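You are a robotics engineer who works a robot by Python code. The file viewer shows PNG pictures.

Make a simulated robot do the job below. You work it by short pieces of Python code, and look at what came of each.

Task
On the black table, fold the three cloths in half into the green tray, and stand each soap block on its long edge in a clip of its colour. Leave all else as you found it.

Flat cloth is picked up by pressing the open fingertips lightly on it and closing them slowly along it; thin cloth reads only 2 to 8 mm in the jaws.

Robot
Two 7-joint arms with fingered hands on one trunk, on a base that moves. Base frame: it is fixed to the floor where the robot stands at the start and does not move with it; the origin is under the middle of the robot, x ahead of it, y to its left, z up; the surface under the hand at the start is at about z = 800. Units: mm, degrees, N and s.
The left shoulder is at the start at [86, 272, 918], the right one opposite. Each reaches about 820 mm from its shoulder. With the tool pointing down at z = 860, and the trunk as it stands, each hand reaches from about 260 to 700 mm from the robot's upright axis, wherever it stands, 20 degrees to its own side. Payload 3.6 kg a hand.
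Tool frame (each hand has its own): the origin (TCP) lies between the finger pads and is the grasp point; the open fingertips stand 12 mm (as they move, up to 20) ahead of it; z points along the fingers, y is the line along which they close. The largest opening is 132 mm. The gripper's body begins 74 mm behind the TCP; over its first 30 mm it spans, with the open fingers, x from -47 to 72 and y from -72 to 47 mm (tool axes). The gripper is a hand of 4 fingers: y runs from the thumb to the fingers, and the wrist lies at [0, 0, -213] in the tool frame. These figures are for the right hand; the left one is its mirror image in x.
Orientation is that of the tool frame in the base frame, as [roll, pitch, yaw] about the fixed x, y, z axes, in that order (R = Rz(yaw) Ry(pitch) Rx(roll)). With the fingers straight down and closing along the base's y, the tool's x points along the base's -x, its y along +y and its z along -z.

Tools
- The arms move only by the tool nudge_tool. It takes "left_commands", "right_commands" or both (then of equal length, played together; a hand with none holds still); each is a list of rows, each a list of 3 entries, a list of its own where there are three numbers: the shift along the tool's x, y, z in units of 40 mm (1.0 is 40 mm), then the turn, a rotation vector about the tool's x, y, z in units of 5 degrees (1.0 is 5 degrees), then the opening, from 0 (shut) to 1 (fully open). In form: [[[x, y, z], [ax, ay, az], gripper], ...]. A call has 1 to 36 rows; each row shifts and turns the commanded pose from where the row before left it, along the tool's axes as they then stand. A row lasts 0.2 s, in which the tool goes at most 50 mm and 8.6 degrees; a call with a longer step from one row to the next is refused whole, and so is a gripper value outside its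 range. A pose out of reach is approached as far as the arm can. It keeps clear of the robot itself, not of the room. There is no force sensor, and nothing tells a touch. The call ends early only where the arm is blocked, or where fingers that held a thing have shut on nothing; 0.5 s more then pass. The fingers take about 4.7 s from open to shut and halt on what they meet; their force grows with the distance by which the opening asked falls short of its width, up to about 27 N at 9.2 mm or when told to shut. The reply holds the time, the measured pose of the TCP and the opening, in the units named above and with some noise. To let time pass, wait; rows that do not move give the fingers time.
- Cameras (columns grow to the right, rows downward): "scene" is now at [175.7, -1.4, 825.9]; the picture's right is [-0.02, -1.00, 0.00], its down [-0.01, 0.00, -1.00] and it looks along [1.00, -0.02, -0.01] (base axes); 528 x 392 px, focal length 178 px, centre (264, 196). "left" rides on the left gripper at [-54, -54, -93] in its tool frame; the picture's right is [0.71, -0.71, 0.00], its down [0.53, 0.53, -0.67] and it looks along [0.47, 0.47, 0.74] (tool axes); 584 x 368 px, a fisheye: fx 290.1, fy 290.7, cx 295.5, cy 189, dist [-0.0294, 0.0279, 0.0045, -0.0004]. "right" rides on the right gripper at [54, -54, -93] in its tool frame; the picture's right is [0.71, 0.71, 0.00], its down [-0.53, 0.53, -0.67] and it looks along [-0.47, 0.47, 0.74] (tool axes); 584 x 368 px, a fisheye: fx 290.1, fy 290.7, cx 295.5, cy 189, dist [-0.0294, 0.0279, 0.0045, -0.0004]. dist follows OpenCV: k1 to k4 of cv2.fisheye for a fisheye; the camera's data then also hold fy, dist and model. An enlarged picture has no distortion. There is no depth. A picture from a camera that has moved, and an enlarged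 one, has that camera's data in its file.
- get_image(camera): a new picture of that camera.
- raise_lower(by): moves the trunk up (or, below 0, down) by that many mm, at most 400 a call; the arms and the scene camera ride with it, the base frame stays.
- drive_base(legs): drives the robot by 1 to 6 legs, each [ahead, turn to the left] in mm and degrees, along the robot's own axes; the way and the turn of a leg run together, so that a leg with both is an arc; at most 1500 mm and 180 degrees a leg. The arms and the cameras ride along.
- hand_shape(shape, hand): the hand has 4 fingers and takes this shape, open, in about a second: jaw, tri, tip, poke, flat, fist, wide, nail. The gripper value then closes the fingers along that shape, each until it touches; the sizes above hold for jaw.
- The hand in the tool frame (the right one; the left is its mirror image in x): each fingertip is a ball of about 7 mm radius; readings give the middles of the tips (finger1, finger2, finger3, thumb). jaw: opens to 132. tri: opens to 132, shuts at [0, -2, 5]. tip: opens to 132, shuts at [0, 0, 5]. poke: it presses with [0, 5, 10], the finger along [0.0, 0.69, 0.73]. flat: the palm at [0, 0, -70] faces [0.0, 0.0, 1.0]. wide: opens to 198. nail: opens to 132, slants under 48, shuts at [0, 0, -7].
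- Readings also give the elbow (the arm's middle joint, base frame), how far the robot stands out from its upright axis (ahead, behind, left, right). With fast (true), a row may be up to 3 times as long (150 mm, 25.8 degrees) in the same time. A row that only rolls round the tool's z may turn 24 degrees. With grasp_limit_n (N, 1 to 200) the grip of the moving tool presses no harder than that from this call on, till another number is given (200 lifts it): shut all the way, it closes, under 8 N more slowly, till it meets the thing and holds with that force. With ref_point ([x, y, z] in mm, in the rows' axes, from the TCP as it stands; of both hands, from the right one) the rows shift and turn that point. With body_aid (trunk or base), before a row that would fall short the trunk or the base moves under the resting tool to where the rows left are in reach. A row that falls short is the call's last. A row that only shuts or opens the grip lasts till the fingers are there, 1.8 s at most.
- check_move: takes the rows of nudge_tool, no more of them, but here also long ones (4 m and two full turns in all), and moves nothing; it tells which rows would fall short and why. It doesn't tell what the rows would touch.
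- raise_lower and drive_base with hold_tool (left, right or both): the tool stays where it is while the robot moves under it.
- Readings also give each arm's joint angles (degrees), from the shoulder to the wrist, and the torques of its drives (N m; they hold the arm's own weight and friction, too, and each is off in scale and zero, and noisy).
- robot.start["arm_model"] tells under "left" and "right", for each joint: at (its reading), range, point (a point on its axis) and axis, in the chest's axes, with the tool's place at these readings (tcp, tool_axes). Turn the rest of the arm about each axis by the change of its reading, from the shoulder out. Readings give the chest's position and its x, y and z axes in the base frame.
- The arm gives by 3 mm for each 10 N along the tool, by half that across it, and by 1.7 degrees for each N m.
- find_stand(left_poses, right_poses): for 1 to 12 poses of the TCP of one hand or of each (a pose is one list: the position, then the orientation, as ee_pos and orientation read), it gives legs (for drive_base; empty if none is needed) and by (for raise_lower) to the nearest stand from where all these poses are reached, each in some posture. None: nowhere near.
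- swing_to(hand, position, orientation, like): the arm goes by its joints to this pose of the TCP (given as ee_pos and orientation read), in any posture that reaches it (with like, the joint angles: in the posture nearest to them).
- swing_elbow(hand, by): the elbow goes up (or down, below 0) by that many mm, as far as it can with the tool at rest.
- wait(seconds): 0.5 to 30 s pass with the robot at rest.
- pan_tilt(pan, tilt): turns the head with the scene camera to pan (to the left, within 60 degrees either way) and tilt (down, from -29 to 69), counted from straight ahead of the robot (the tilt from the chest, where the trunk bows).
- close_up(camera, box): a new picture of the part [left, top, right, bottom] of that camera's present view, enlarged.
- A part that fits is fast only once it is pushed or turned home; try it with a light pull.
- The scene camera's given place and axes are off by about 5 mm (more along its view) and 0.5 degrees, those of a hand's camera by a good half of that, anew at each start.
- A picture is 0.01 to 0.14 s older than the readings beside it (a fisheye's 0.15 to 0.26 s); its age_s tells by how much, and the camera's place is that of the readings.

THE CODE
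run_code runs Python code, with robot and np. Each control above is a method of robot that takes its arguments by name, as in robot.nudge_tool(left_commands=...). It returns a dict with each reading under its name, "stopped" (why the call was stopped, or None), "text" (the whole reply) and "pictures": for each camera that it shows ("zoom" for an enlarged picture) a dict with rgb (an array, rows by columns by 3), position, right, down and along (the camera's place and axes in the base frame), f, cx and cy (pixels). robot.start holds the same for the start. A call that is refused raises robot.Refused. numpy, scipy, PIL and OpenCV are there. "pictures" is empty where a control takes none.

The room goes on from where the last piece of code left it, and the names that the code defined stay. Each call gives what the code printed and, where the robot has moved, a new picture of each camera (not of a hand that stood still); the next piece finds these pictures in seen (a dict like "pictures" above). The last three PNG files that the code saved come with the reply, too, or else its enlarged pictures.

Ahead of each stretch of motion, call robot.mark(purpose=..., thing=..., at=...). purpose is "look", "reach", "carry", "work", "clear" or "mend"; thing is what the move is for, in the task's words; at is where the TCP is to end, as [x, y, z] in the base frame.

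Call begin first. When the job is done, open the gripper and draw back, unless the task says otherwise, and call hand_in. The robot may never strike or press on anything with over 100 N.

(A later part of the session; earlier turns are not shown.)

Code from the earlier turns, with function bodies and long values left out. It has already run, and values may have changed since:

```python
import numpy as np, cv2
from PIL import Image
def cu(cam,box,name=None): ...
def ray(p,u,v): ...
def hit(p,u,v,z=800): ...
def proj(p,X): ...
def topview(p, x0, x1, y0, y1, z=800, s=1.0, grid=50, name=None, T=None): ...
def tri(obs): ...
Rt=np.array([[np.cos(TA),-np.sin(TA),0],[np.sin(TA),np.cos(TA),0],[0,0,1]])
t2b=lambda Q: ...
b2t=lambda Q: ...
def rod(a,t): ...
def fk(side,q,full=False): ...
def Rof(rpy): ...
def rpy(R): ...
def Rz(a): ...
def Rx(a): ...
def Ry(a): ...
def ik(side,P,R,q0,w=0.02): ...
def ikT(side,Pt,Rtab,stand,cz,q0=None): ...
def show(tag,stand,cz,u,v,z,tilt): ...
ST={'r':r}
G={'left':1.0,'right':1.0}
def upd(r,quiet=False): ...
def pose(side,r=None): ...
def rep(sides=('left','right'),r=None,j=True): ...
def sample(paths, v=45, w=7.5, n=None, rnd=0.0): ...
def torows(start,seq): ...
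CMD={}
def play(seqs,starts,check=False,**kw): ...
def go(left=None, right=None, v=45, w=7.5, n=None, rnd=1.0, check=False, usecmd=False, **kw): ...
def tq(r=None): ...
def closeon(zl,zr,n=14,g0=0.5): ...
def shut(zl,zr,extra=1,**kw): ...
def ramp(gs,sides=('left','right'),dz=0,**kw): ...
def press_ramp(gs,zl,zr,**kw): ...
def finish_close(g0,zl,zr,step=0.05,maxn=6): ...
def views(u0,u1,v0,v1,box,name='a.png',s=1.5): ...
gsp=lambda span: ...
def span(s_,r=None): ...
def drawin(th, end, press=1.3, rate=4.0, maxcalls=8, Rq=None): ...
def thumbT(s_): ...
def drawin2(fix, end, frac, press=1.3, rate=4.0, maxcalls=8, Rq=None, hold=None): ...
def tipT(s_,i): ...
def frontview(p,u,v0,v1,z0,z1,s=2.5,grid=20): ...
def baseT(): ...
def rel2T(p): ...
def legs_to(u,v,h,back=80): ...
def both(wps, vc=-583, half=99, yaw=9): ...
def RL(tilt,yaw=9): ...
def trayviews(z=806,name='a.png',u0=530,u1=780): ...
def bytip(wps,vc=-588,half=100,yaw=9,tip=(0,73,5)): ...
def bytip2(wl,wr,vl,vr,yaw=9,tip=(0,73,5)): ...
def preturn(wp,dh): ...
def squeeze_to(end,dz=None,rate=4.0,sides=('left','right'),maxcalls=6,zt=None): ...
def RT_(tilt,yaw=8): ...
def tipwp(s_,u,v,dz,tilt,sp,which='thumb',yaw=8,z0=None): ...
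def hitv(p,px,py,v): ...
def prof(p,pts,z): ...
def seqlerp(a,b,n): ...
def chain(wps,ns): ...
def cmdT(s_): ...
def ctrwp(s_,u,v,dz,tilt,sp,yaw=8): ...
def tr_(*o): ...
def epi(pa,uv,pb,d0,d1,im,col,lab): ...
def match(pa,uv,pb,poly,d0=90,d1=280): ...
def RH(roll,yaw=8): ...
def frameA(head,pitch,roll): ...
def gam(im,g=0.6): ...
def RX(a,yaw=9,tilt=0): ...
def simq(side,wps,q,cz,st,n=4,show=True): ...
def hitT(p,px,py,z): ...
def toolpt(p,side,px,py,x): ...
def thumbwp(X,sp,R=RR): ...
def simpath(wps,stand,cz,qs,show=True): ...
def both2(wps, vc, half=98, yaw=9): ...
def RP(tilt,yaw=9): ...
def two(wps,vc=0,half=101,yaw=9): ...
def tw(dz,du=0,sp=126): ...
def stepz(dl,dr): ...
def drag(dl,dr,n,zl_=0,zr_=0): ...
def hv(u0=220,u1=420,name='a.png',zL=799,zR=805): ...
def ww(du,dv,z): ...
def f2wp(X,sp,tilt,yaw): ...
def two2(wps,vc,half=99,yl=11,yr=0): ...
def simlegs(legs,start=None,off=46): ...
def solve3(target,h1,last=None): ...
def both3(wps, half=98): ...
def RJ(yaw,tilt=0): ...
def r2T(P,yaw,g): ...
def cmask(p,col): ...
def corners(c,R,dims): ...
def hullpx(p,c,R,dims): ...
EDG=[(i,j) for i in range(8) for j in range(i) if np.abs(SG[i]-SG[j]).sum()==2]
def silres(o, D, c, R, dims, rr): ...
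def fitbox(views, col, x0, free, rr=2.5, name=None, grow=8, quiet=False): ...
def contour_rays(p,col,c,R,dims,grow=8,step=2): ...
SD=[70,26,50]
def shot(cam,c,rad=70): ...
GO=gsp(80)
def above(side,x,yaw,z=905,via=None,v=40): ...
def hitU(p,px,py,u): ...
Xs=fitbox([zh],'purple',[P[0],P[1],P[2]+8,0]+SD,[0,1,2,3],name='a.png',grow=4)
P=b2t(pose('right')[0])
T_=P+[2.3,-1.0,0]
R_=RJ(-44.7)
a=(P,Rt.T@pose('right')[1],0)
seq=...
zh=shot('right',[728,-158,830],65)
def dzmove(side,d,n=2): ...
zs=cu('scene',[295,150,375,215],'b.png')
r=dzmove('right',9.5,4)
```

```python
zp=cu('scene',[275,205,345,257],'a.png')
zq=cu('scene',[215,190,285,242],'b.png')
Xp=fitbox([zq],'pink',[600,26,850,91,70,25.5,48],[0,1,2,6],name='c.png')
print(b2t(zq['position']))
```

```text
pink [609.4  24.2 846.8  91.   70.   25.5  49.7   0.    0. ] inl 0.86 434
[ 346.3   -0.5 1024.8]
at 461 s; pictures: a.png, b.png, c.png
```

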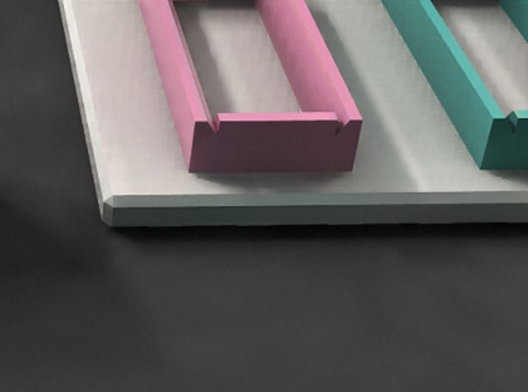

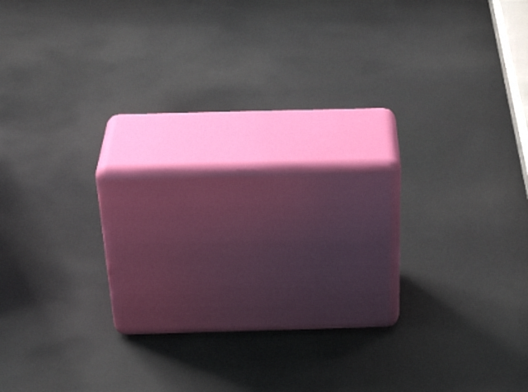

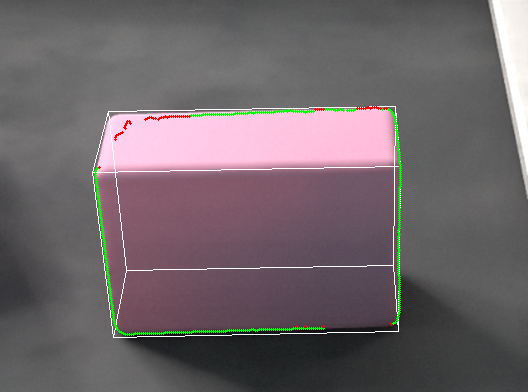

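```python
for u_ in (594,598):
    a=hitU(zp,191,122,u_);b=hitU(zp,190,172,u_);c=hitU(zp,361,121,u_);print('clip front',a,b,c)
    top=hitT(zp,200,194,b[2]);print('plate top edge',top)
    e1=hitU(zp,200,206,top[0]-1.8);e2=hitU(zp,200,225,top[0]-1.8);print('chamfer foot',e1,'face foot',e2)
Xp=fitbox([zq],'pink',[600,26,850,91,68,25.5,48],[1,2,4,5,6])
Xp=fitbox([zq],'pink',[603,26,850,91,68,25.5,48],[1,2,4,5,6])
```

```text
clip front [594.  -67.8 829. ] [594.  -69.1 813.9] [ 594.  -107.7  828.9]
plate top edge [586.2 -70.  813.9]
chamfer foot [584.4 -69.8 811.8] face foot [584.4 -70.5 805.9]
clip front [598.  -68.9 825.8] [598.  -70.2 810.5] [ 598.  -109.4  825.7]
plate top edge [590.  -71.1 810.5]
chamfer foot [588.2 -71.  808.4] face foot [588.2 -71.6 802.4]
pink [600.   23.3 853.1  91.   67.5  24.8  47.8   0.    0. ] inl 0.87 434
pink [603.   23.6 851.1  91.   68.3  25.1  48.4   0.    0. ] inl 0.87 434
at 461 s; pictures: none, as the robot has not moved
```

```python
P,R=CMD['right'];print(b2t(pose('right')[0])-b2t(P))
CMD['right']=(P,R)
r=play({'right':[(P+t2b([1.5,0,-2]),R,0),(P+t2b([1.5,0,-4]),R,0)]},{'right':CMD['right']});tq()
r=dzmove('right',-4,2);r=dzmove('right',-3,2)
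zs=cu('scene',[295,150,375,215],'b.png')
```

```text
[ 0.6 -0.2 -1.7]
left meas-cmd [-0.1  0.3  0.1] z 1000.2 w 131.7 tips [0.3, 72.7, 5.6] [-0.2, -73.0, 6.0] tq [12.1, 2.81, 5.12, -2.14, 0.2, 0.18, 0.36]
right meas-cmd [-0.1 -0.2  1.9] z 854.4 w 42.2 tips [0.0, 24.6, 4.1] [0.1, -23.0, 3.7] tq [13.52, 5.25, 4.77, -0.74, -0.18, 0.24, -0.11]
cmd 848.5 meas 851.7 w 42.2 [10.67, 4.31, 3.99, -0.15] [0.0, 24.6, 4.1]
cmd 845.5 meas 851.3 w 42.5 [9.71, 3.5, 2.44, -0.1] [0.0, 24.6, 4.1]
at 464 s; pictures: scene, right, b.png
```

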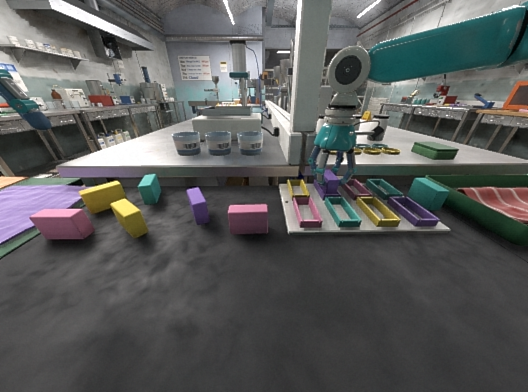

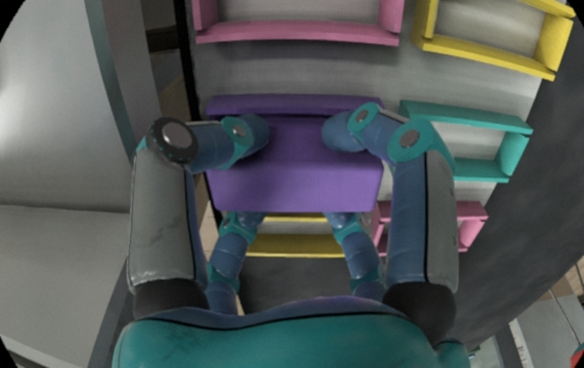

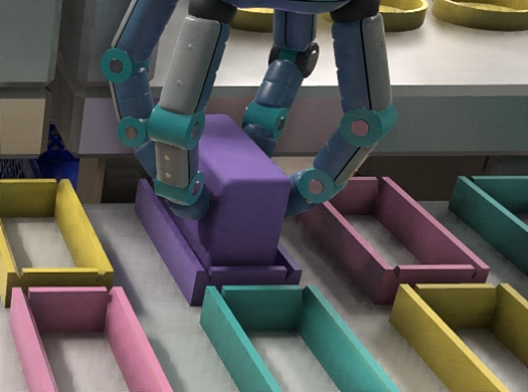

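```python
def release(side,seatz):
    a=cmdT(side);p=a[0].copy();p[2]=seatz-0.5
    seq=[(t2b(p),Rt@a[1],g) for g in (gsp(54),gsp(64),gsp(76),GO)]
    return play({side:seq},{side:CMD[side]})
robot.mark(purpose='clear',thing='purple soap',at=t2b([733,-159,900]).tolist())
r=release('right',851.5);print(r['right_fingertips'])
robot.mark(purpose='reach',thing='pink soap',at=t2b([601,26,843]).tolist())
a=cmdT('right')
r=go(right=[(a[0]+[0,0,45],a[1],GO),([700,-115,915],RJ(-65),GO),([620,5,915],RJ(-122),GO),([601,26,895],RJ(-134),GO)],v=34,w=8,usecmd=True)
rep(('right',))
SD=[68.5,25,48.5]
z=shot('right',[601,26,830],60)
X=fitbox([z],'pink',[601,26,850,91]+SD,[0,1,2,3],name='a.png')
zs=cu('scene',[295,150,375,215],'b.png')
```

```text
[[39.2, 0.1, 4.2], [0.4, 40.1, 4.4], [-38.9, -0.1, 5.2], [0.2, -39.2, 5.4]]
right T [600.1  26.  894.7] rpyT [-179.9    0.   136. ] w 65.9 ('q', [79.9, 35.8, -71.2, 103.0, 84.3, -90.0, 53.5])
t 469.7 base T [181.4 -21.6] 17.6 chest [175.3, -67.2, 1128.2]
pink [599.9  26.8 850.9  91.9  68.5  25.   48.5   0.    0. ] inl 0.93 286
at 470 s; pictures: scene, right, a.png, b.png
```

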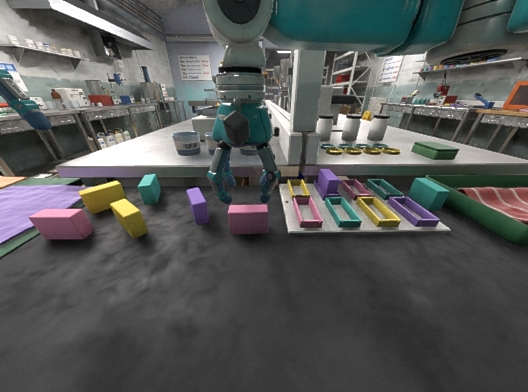

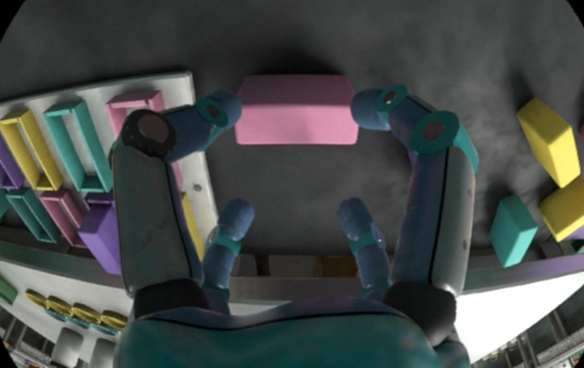

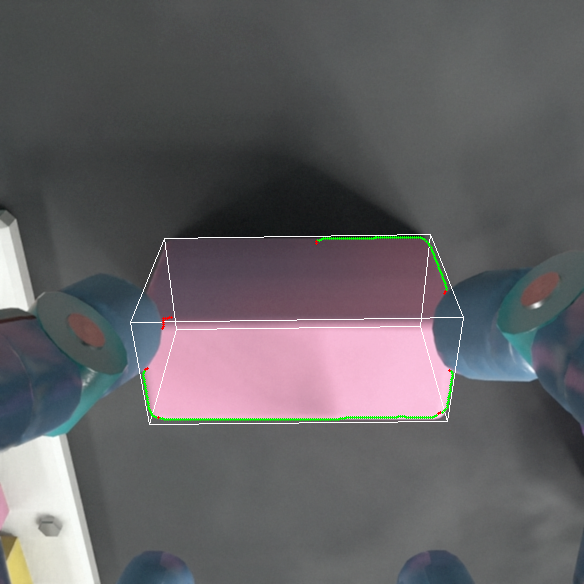

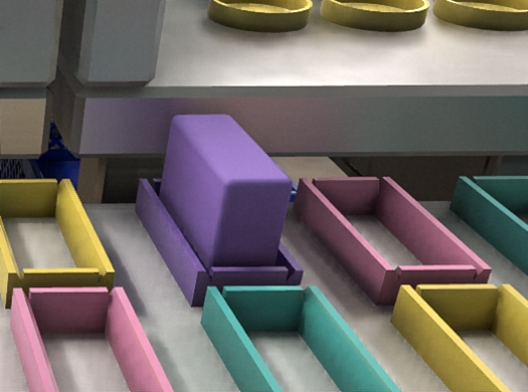

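```python
def pick(side,X,yaw,z):
    CMD[side]=pose(side)
    go(**{side:[([X[0],X[1],z],RJ(yaw),GO)]},v=22,usecmd=True)
    r=ramp([gsp(66),gsp(56),0,0,0],sides=(side,),grasp_limit_n=12)
    print('grip',r[side+'_grip_width'],r[side+'_fingertips'],b2t(pose(side)[0]));return r
def hover(side,col,c,box,zc=826):
    P=b2t(pose(side)[0]);zh=shot(side,[c[0],c[1],850],75);zs=cu('scene',box)
    Xs=fitbox([zh],col,[P[0],P[1],P[2]+8,0]+SD,[0,1,2,3],grow=4)
    ims=[]
    for p in (zh,zs):
        im=gam(p['rgb'],.8).copy()
        uv=proj(p,t2b(np.array([[c[0]+a*41.5,c[1]+b*20,zc] for a,b in((1,1),(1,-1),(-1,-1),(-1,1))])))
        cv2.polylines(im,[np.round(uv).astype(np.int32)],True,(255,255,255),1)
        uv=proj(p,t2b(corners(np.array([Xs[0],Xs[1],Xs[2]-SD[2]/2]),Rz(Xs[3]),SD)))
        for i,j in EDG: cv2.line(im,tuple(np.round(uv[i]).astype(int)),tuple(np.round(uv[j]).astype(int)),(0,255,0),1)
        ims.append(np.pad(im,((0,584-im.shape[0]),(0,0),(0,0))))
    Image.fromarray(np.hstack(ims)).resize((1668,876),Image.BICUBIC).save('a.png');print('TCP',P)
    return zh,zs,Xs
r=pick('right',[599.9,26.5],-133.4,841.5)
robot.mark(purpose='carry',thing='pink soap',at=t2b([732,-230,851]).tolist())
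P0=cmdT('right')
r=go(right=[(P0[0]+[0,0,45],P0[1],0),([622,-25,920],RJ(-115),0),([722,-210,920],RJ(-52),0),([732,-230,902],RJ(-45),0)],v=34,w=8,usecmd=True)
zh,zs,Xs=hover('right','pink',(731.5,-229.5),[320,140,400,215])
```

```text
grip 41.4 [[24.6, -0.6, 3.9], [-0.5, 23.8, 4.3], [-24.2, 0.8, 2.5], [0.7, -25.0, 4.6]] [600.3  26.2 841.2]
pink [ 733.8 -230.2  911.5   -0.7   68.5   25.    48.5    0.     0. ] inl 0.97 243
TCP [ 732.9 -230.5  901.7]
at 477 s; pictures: scene, right, a.png
```

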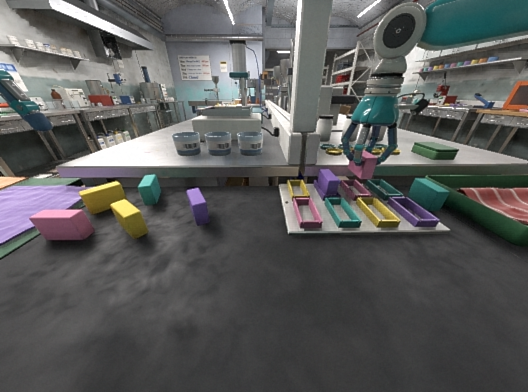

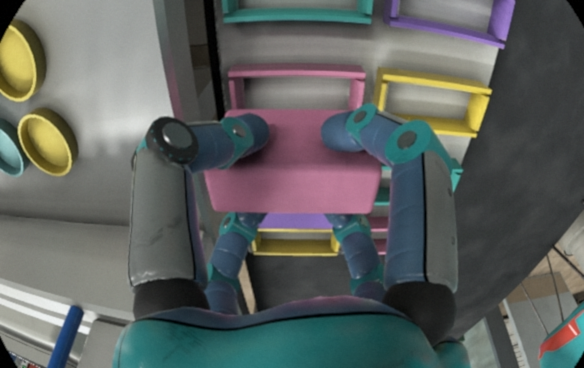

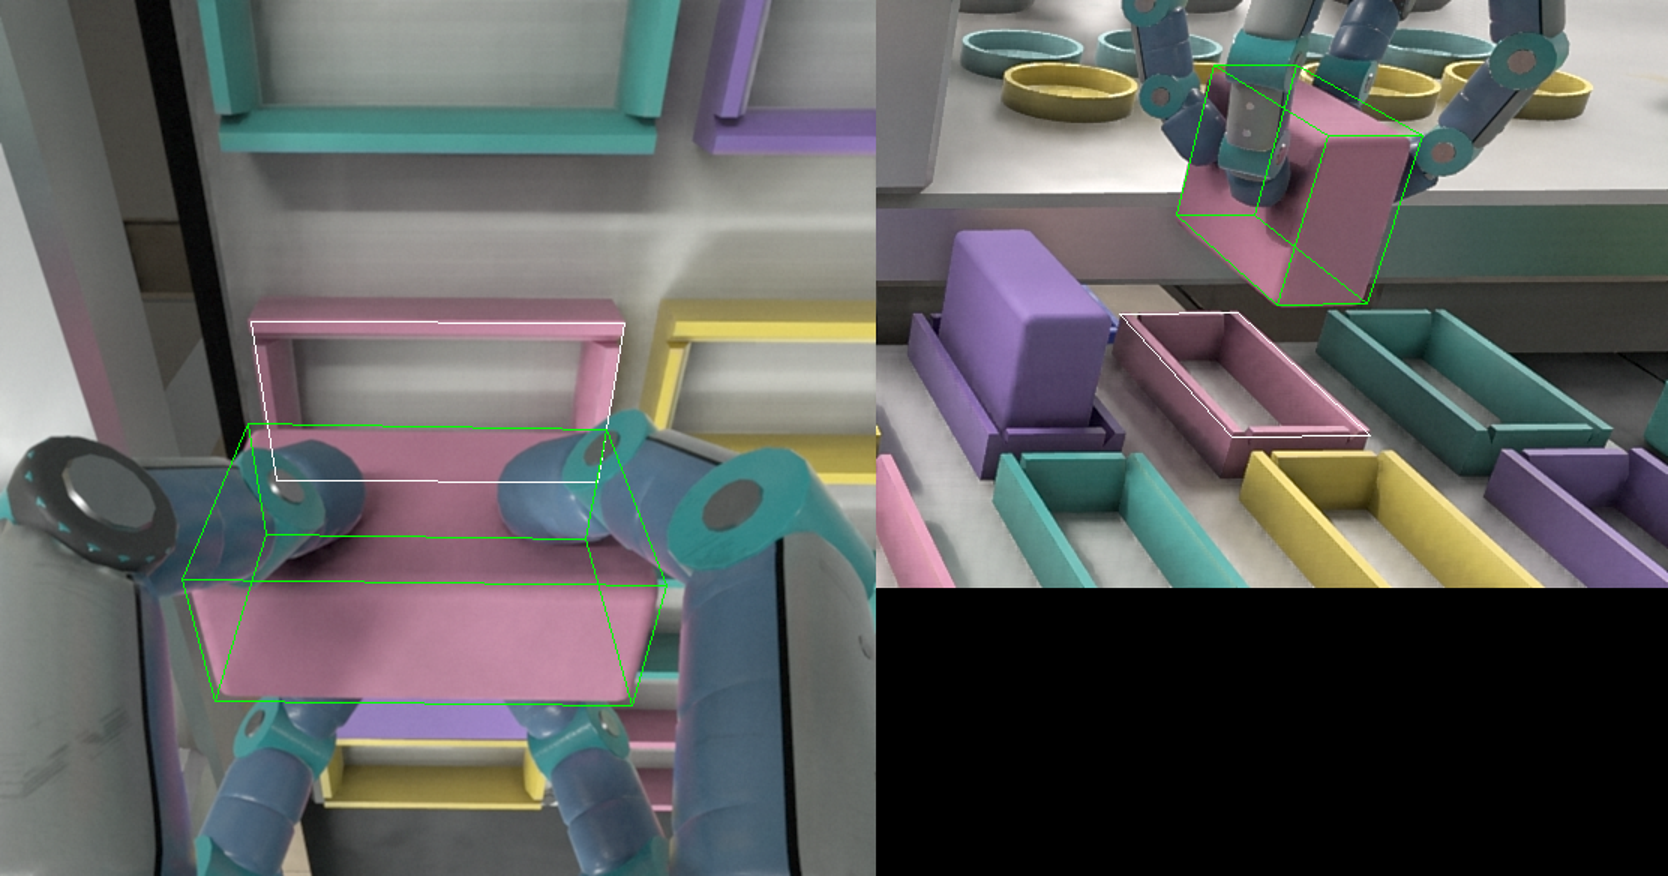

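```python
def insert(side,du,dv,dyaw,seat):
    a=cmdT(side);xy=a[0][:2]+[du,dv];R_=Rz(dyaw)@a[1]
    W=lambda z:(np.r_[xy,z],R_,0)
    seq=chain([a,W(seat+34),W(seat+20),W(seat+8),W(seat-5),W(seat-5)],[2,2,3,4,1])
    r=play({side:seq},{side:CMD[side]});P=b2t(pose(side)[0]);print('meas',P,'lag',P-cmdT(side)[0],'w',r[side+'_grip_width']);return P
robot.mark(purpose='work',thing='press the pink soap into its clip',at=t2b([731,-229,850]).tolist())
P=insert('right',-1.6,0.7,0.5,850)
zs=cu('scene',[320,150,400,215],'b.png')
X=fitbox([zs],'pink',[731.5,-229,860,0,68.5,25,30],[1,2],grow=3)
```

```text
meas [ 732.2 -230.4  849.5] lag [ 1.8 -1.1  4.5] w 41.1
pink [ 731.5 -229.   860.3    0.    68.5   25.    30.     0.     0. ] inl 0.79 57
at 480 s; pictures: scene, right, b.png
```

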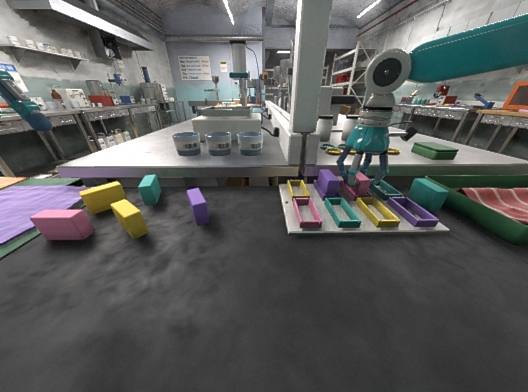

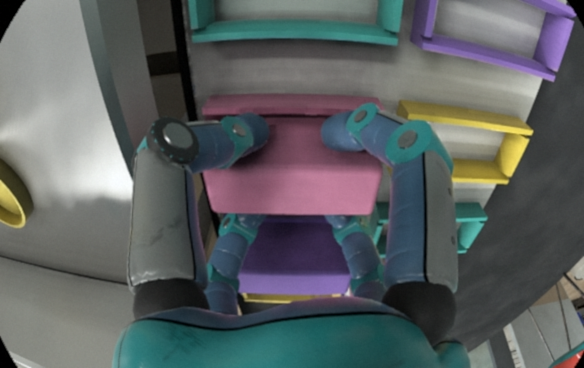

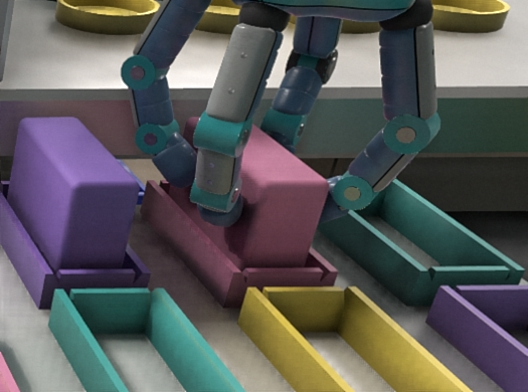

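```python
robot.mark(purpose='clear',thing='pink soap',at=t2b([732,-230,895]).tolist())
r=release('right',849.5)
robot.mark(purpose='reach',thing='second purple soap',at=t2b([649,133,842]).tolist())
a=cmdT('right')
W=[(a[0]+[0,0,45],a[1],GO),([722,-180,915],RJ(-42),GO),([656,100,915],RJ(-20),GO),([649,133,895],RJ(-16.5),GO)]
c=go(right=W,v=38,w=8,usecmd=True,check=True)
if 'every row' in c['text']:
    r=go(right=W,v=38,w=8,usecmd=True);rep(('right',))
    z=shot('right',[649,133,830],60)
    X=fitbox([z],'purple',[649,133,850,28.5]+SD,[0,1,2,3],name='a.png')
```

```text
every row is in reach
right fingertips at the last pose, as now bent (base frame): [[641.0, -73.0, 890.0], [628.0, -19.0, 890.0], [682.0, -7.0, 890.0], [696.0, -61.0, 890.0]]
right T [649.1 133.  895.6] rpyT [-179.6    0.  -106.5] w 65.5 ('q', [87.3, 16.3, -72.3, 68.1, 84.8, -88.8, -78.0])
t 485.0 base T [181.4 -21.6] 17.6 chest [175.6, -67.0, 1127.8]
purple [648.  137.4 851.5  28.5  68.5  25.   48.5   0.    0. ] inl 0.98 375
at 485 s; pictures: scene, right, a.png
```

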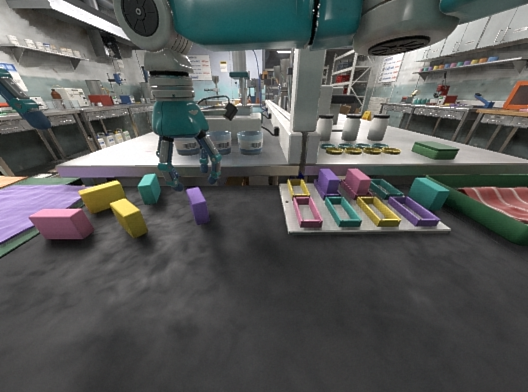

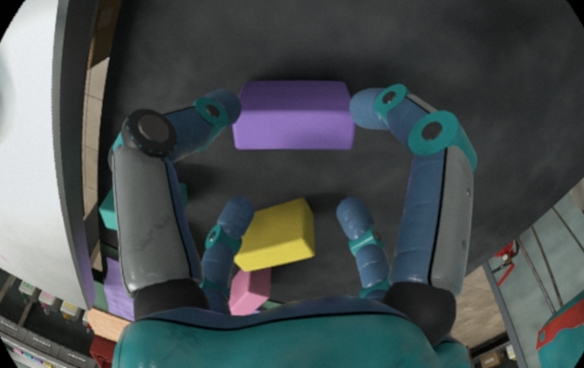

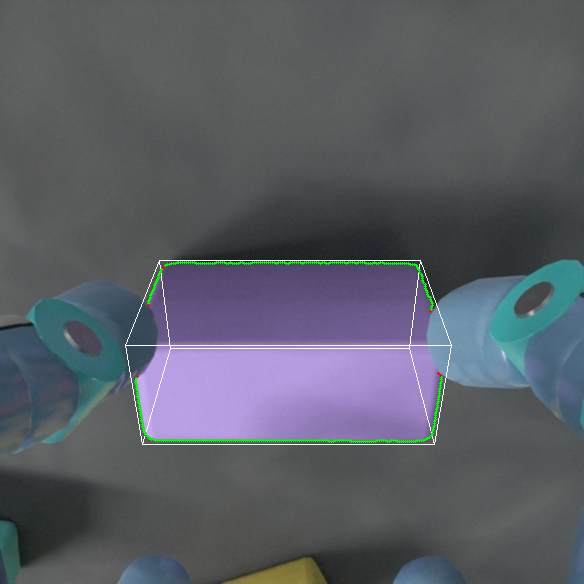

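```python
r=pick('right',[648,137.2],-16.5,842)
robot.mark(purpose='carry',thing='second purple soap',at=t2b([637,-300,851]).tolist())
P0=cmdT('right')
r=go(right=[(P0[0]+[0,0,40],P0[1],0),([645,85,912],RJ(-20),0),([638,-275,912],RJ(-43),0),([637,-300,902],RJ(-44.7),0)],v=40,w=8,usecmd=True)
zh,zs,Xs=hover('right','purple',(637.5,-300.5),[380,150,470,235])
```

```text
grip 41.8 [[24.1, 0.0, 4.5], [0.0, 23.8, 4.1], [-23.9, 0.0, 3.4], [-0.5, -25.3, 4.5]] [648.  137.3 840.7]
purple [ 636.6 -300.6  910.3   -1.    68.5   25.    48.5    0.     0. ] inl 0.97 213
TCP [ 637.3 -300.3  900.2]
at 492 s; pictures: scene, right, a.png
```

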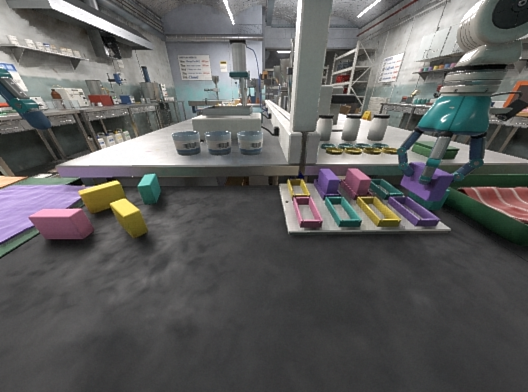

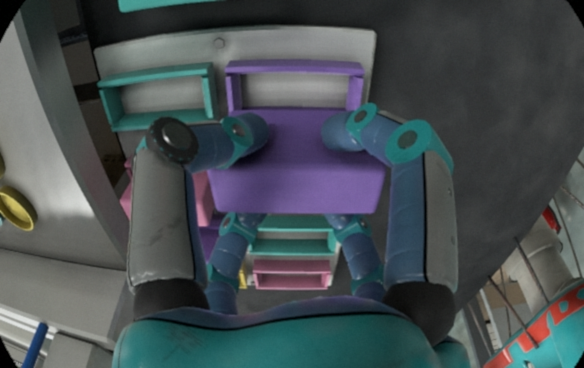

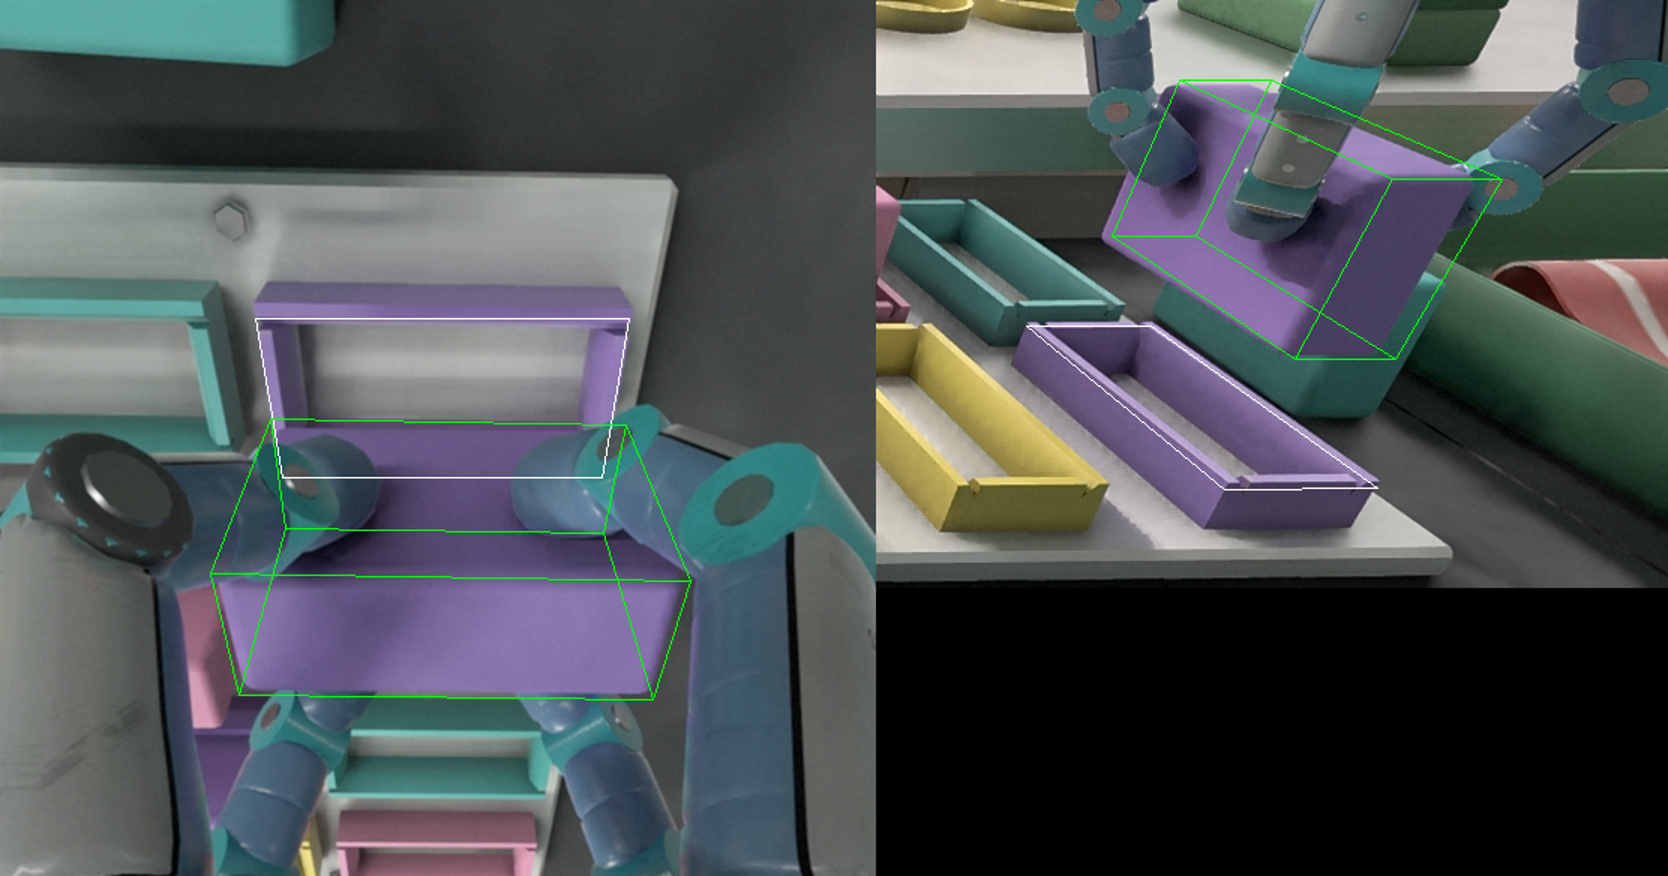

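```python
robot.mark(purpose='work',thing='press the second purple soap into its clip',at=t2b([638,-301,850]).tolist())
P=insert('right',1.0,-0.7,0.9,850.5)
zs=cu('scene',[370,165,470,240],'b.png')
X=fitbox([zs],'purple',[637.5,-300.5,860,0,68.5,25,30],[1,2],grow=3)
zt=cu('scene',[385,155,475,225],'c.png')
```

```text
meas [ 640.3 -299.5  855.8] lag [ 2.3  1.2 10.3] w 43.7
purple [ 637.5 -296.8  872.6    0.    68.5   25.    30.     0.     0. ] inl 0.45 73
at 494 s; pictures: scene, right, b.png, c.png
```

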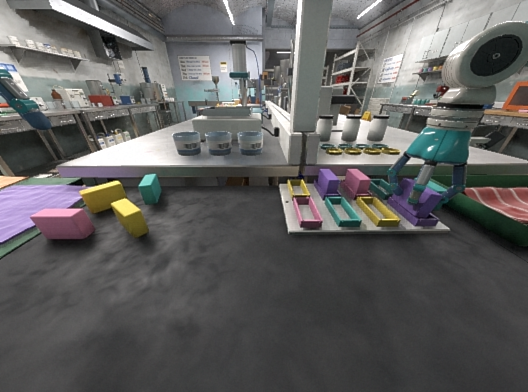

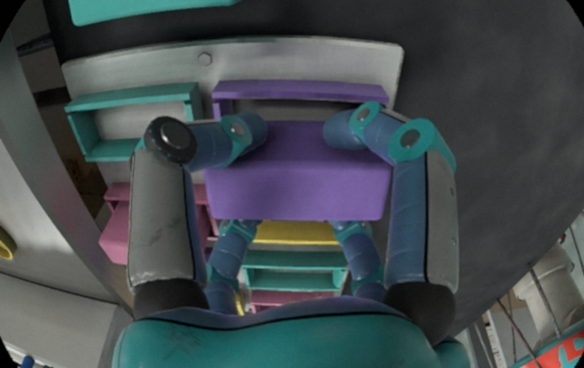

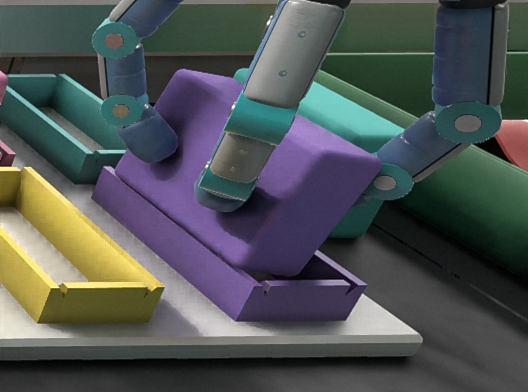

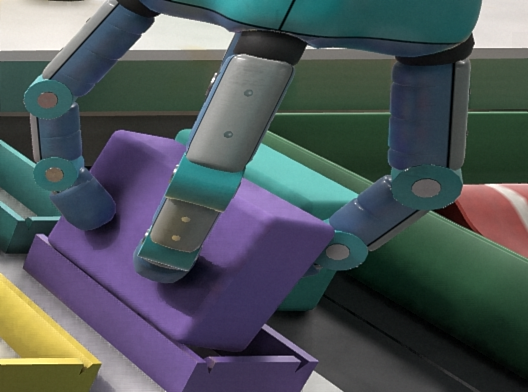

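```python
robot.mark(purpose='mend',thing='second purple soap',at=t2b([638,-301,882]).tolist())
r=dzmove('right',37,4);print(r['right_fingertips'],r['right_grip_width'])
P=b2t(pose('right')[0])
zh=shot('right',[637,-300,850],70);zs=cu('scene',[380,150,480,230])
X=fitbox([zh,zs],'purple',[P[0],P[1]+2,P[2]+14,0]+SD+[8,0],[0,1,2,3,7,8],name='a.png',grow=4)
Image.fromarray(gam(zs['rgb'],.8)).save('b.png');print(P,rpy(Rt.T@pose('right')[1]))
```

```text
cmd 882.5 meas 880.4 w 42.2 [8.04, 7.57, 4.88, -0.49] [0.3, 24.1, 4.3]
[[24.8, -0.1, 3.2], [0.3, 24.1, 4.3], [-24.3, 0.4, 3.9], [-0.2, -25.3, 4.5]] 42.2
purple [ 638.2 -300.   896.8   -0.    68.5   25.    48.5    6.3   -0. ] inl 0.64 473
[ 639.  -300.8  880.4] [ 179.7   -0.1 -133.9]
at 496 s; pictures: scene, right, a.png, b.png
```

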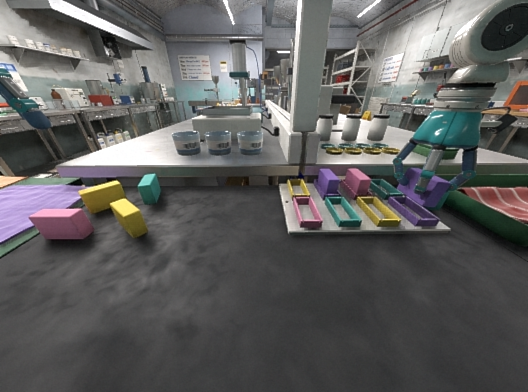

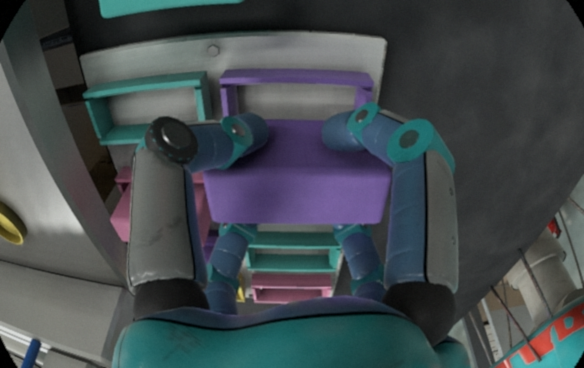

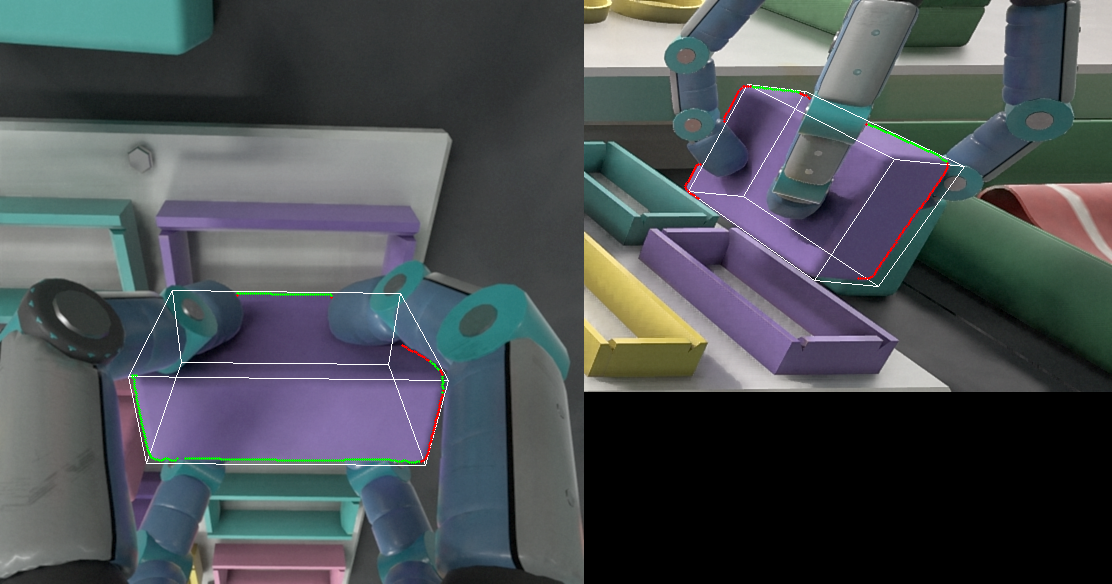

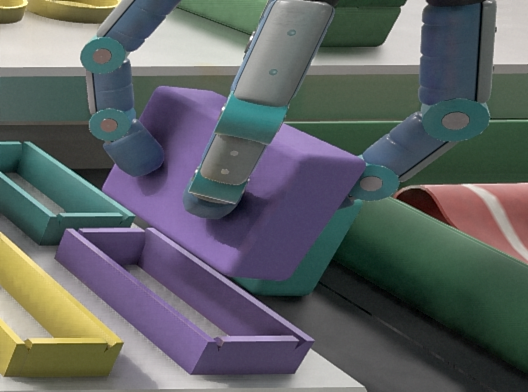

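```python
for u_ in (596,599):
    a=hitU(zs,206,342,u_);b=hitU(zs,315,342,u_);c=hitU(zs,67,229,u_+83.3);d=hitU(zs,155,228,u_+83.3);print(a,b,c,d,'centre v',(a[1]+b[1]+c[1]+d[1])/4)
    Xs=fitbox([zs],'purple',[u_+41.6+0.7,-300,897,0]+SD+[6,0],[1,2,3,7,8],name='a.png',grow=3)
    print('bottom centre v',Xs[1]+24.25*np.sin(np.radians(Xs[7])))
Xh=fitbox([zh],'purple',[638,-300,897,0]+SD+[6,0],[0,1,2,3,7,8],name='b.png',grow=3)
print(hitT(zh,156,217,826),hitT(zh,419,221,826))
```

```text
[ 596.  -279.8  827.9] [ 596.  -320.3  827.5] [ 679.3 -281.4  826.9] [ 679.3 -321.2  827.1] centre v -300.6697487457398
purple [ 638.3 -296.8  897.8    0.2   68.5   25.    48.5    7.8    1.2] inl 0.96 182
bottom centre v -293.5228100288195
[ 599.  -283.1  825.5] [ 599.  -324.1  825.1] [ 682.3 -284.   825.1] [ 682.3 -324.1  825.3] centre v -303.8178741173656
purple [ 641.3 -300.   896.4    1.6   68.5   25.    48.5    7.5    0.7] inl 0.96 185
bottom centre v -296.8122433228018
purple [ 637.8 -300.7  897.5    0.3   68.5   25.    48.5    7.     0.4] inl 0.92 293
[ 679.  -323.5  826. ] [ 596.4 -323.6  826. ]
at 496 s; pictures: a.png, b.png
```

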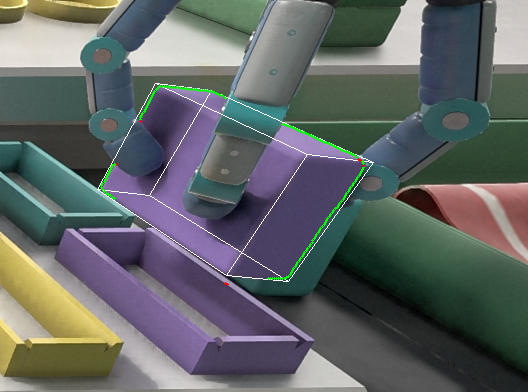

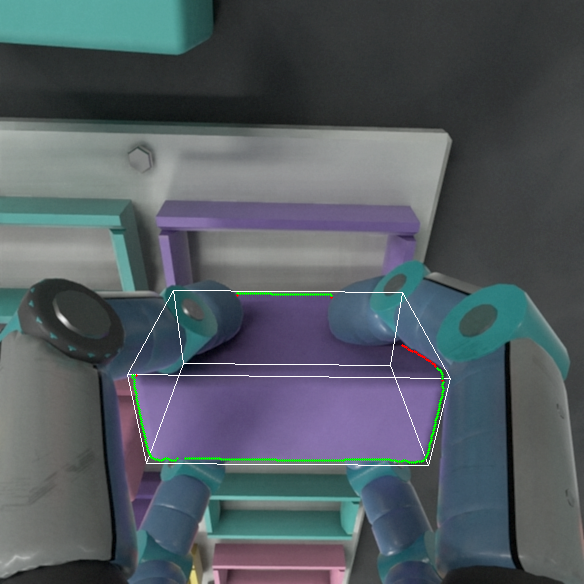

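```python
a=cmdT('right');print(a[0])
Rn=Rx(-7.4)@Rz(-0.3)@a[1]
r=play({'right':seqlerp(a,(a[0]+[0,-2.4,-16],Rn,0),3)},{'right':CMD['right']})
P=b2t(pose('right')[0])
zh=shot('right',[637,-303,840],70);zs=cu('scene',[380,155,480,235])
Xh=fitbox([zh],'purple',[638,-303.5,P[2]+17,0]+SD+[0,0],[0,1,2,3,7,8],name='b.png',grow=3)
Image.fromarray(gam(zs['rgb'],.8)).save('a.png');print(P)
```

```text
[ 638.  -300.7  882.5]
purple [ 638.1 -304.2  880.8    0.3   68.5   25.    48.5   -0.4    0.3] inl 0.93 277
[ 639.3 -303.2  863.6]
at 497 s; pictures: scene, right, b.png, a.png
```

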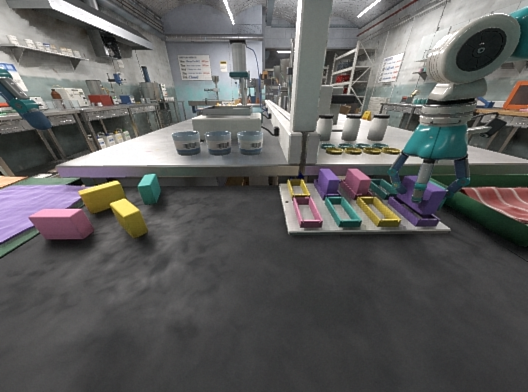

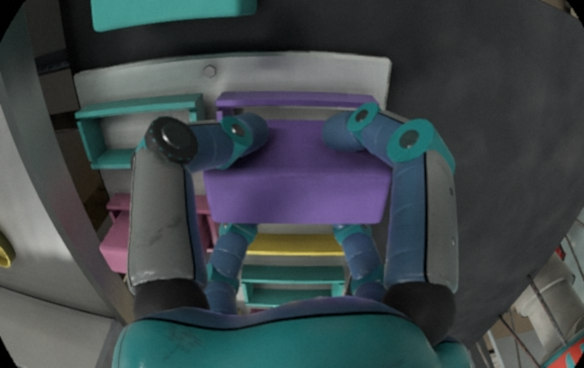

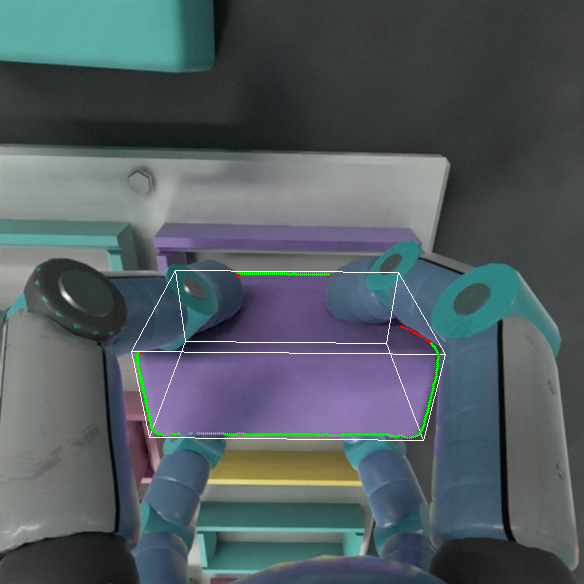

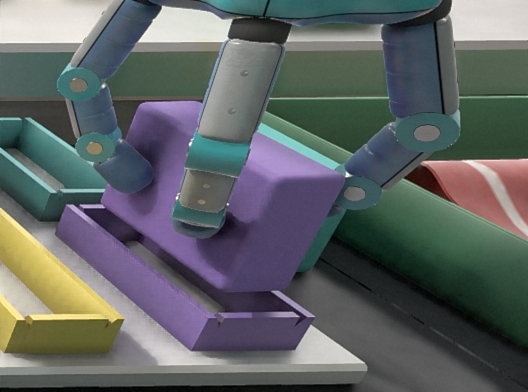

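```python
print(hitT(zh,156,238,826),hitT(zh,420,242,826), hitU(zs,208,318,599),hitU(zs,315,317,599),hitU(zs,222,289,606.8),hitU(zs,287,289,606.8))
def enter(side,du,dv,dyaw,top,seat_top=859.8,pre=None):
    # top: the soap's top now (camera); first 7 mm into the pocket, then home if it went in
    a=cmdT(side);P=b2t(pose(side)[0]);off=a[0][2]-P[2];D=top-seat_top
    xy=a[0][:2]+[du,dv];R_=Rz(dyaw)@a[1] if pre is None else pre@Rz(dyaw)@a[1];zs_=a[0][2]-D
    W=lambda z:(np.r_[xy,z],R_,0)
    if D>35: seq=chain([a,W(zs_+32),W(zs_+19),W(zs_+8)],[2,2,3])
    else: seq=chain([a,W(zs_+18),W(zs_+8)],[1,3])
    play({side:seq},{side:CMD[side]});P=b2t(pose(side)[0]);lag=P[2]+off-cmdT(side)[0][2];print('entered',P,'lag',round(lag,1))
    if lag>3.0: print('BLOCKED');return None
    play({side:chain([cmdT(side),W(zs_-5),W(zs_-5)],[3,1])},{side:CMD[side]});P=b2t(pose(side)[0])
    print('home',P,'lag',round(P[2]+off-cmdT(side)[0][2],1),'above expected seat',round(P[2]+off-zs_,1),'w',ST['r'][side+'_grip_width']);return P[2]+off
robot.mark(purpose='work',thing='press the second purple soap into its clip',at=t2b([639,-303,843]).tolist())
seat=enter('right',-0.3,0.3,-0.2,880.8)
zs=cu('scene',[370,165,470,240],'b.png')
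```

```text
[ 678.5 -324.3  826. ] [ 596.7 -324.4  826. ] [ 599.  -283.7  825.7] [ 599.  -323.7  825.8] [ 606.8 -291.8  833.1] [ 606.8 -316.4  832.9]
entered [ 639.2 -303.   852.4] lag 1.8
home [ 639.5 -302.9  842.1] lag 4.5 above expected seat -0.5 w 42.2
at 499 s; pictures: scene, right, b.png
```

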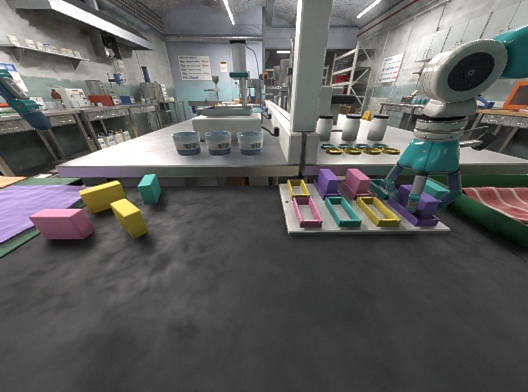

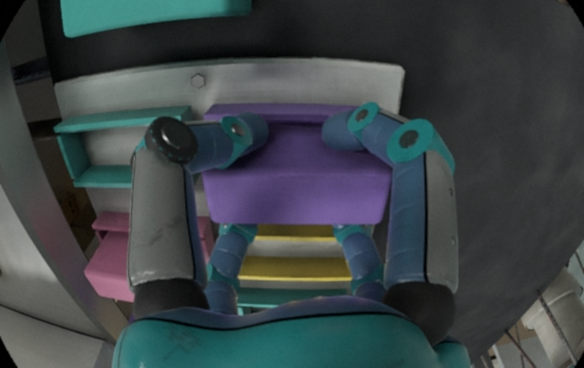

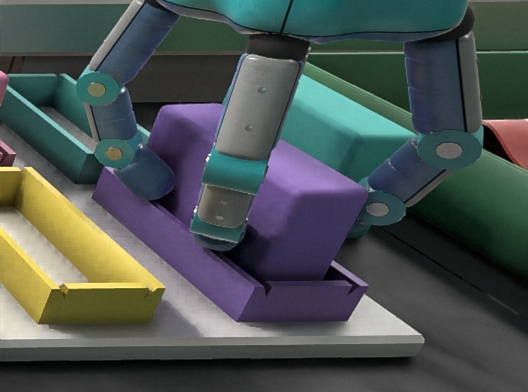

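```python
robot.mark(purpose='clear',thing='second purple soap',at=t2b([639,-302,890]).tolist())
r=release('right',seat+2)
robot.mark(purpose='reach',thing='teal soap by the tray',at=t2b([688,-391,843]).tolist())
a=cmdT('right')
W=[(a[0]+[0,2,48],Rx(3)@a[1],GO),([660,-340,908],RJ(-46),gsp(76)),([688,-391,895],RJ(-47),gsp(72))]
r=go(right=W,v=30,w=8,usecmd=True);rep(('right',))
z=shot('right',[688,-391,830],75)
X=fitbox([z],'teal',[688,-391,850,-2]+SD,[0,1,2,3],name='a.png')
zs=cu('scene',[370,140,490,230],'b.png')
```

```text
right T [ 689.1 -391.3  891.8] rpyT [ 179.4    0.  -136.7] w 57.7 ('q', [53.9, 98.8, -65.7, 107.0, 97.9, -71.8, -94.5])
t 503.8 base T [181.4 -21.6] 17.6 chest [175.2, -67.3, 1128.0]
teal [ 696.1 -380.5  851.    -2.2   68.5   25.    48.5    0.     0. ] inl 0.94 280
at 504 s; pictures: scene, right, a.png, b.png
```

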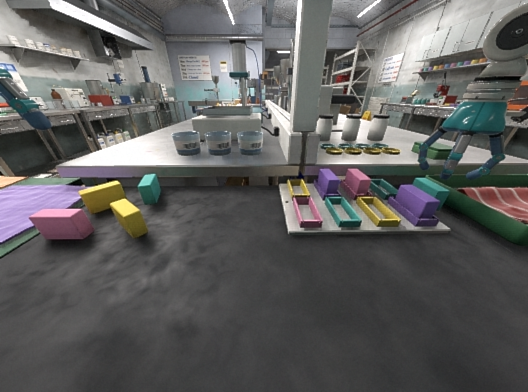

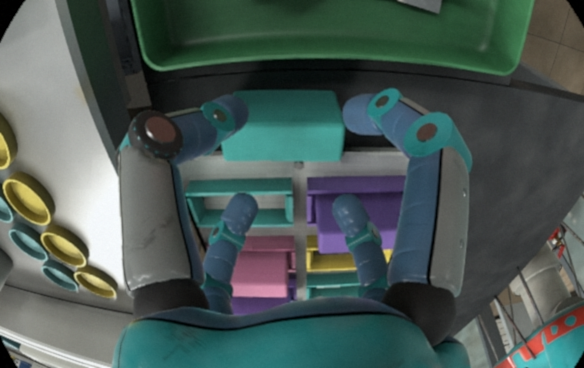

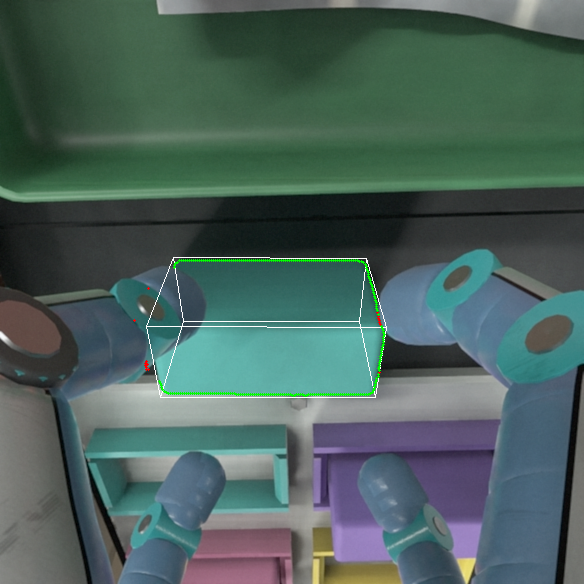

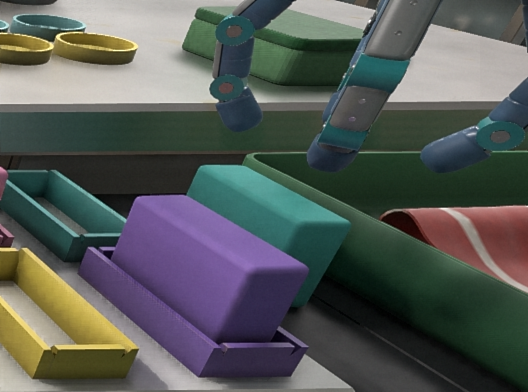

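```python
rim=hitT(z,280,196,842);print(rim)
if rim[1]<-421:
    CMD['right']=pose('right');g0=gsp(72)
    go(right=[([696,-380.7,872],RJ(-47.2),g0),([696,-380.7,842],RJ(-47.2),g0)],v=14,rnd=0.5,usecmd=True)
    r=ramp([gsp(62),gsp(54),0,0,0],sides=('right',),grasp_limit_n=12);print(r['right_grip_width'],r['right_fingertips'],b2t(pose('right')[0]))
    robot.mark(purpose='carry',thing='teal soap',at=t2b([731,-303,851]).tolist())
    P0=cmdT('right')
    r=go(right=[(P0[0]+[0,0,48],P0[1],0),([712,-355,908],RJ(-46),0),([731.5,-303,900],RJ(-44.7),0)],v=28,w=8,usecmd=True)
    P=b2t(pose('right')[0]);zh=shot('right',[731,-303,850],70);zs=cu('scene',[350,135,440,215],'b.png')
    Xh=fitbox([zh],'teal',[P[0],P[1],P[2]+9,0]+SD+[0,0],[0,1,2,3,7,8],name='a.png',grow=3);print(P)
```

```text
[ 690.3 -425.3  842. ]
40.3 [[23.8, -0.2, 4.6], [-0.5, 24.4, 3.9], [-23.0, -0.1, 4.2], [0.0, -24.1, 3.9]] [ 696.5 -380.7  840.9]
teal [ 732.4 -300.9  908.3   -0.8   68.5   25.    48.5   -0.8   -3.1] inl 0.91 139
[ 731.8 -302.3  899.1]
at 509 s; pictures: scene, right, b.png, a.png
```

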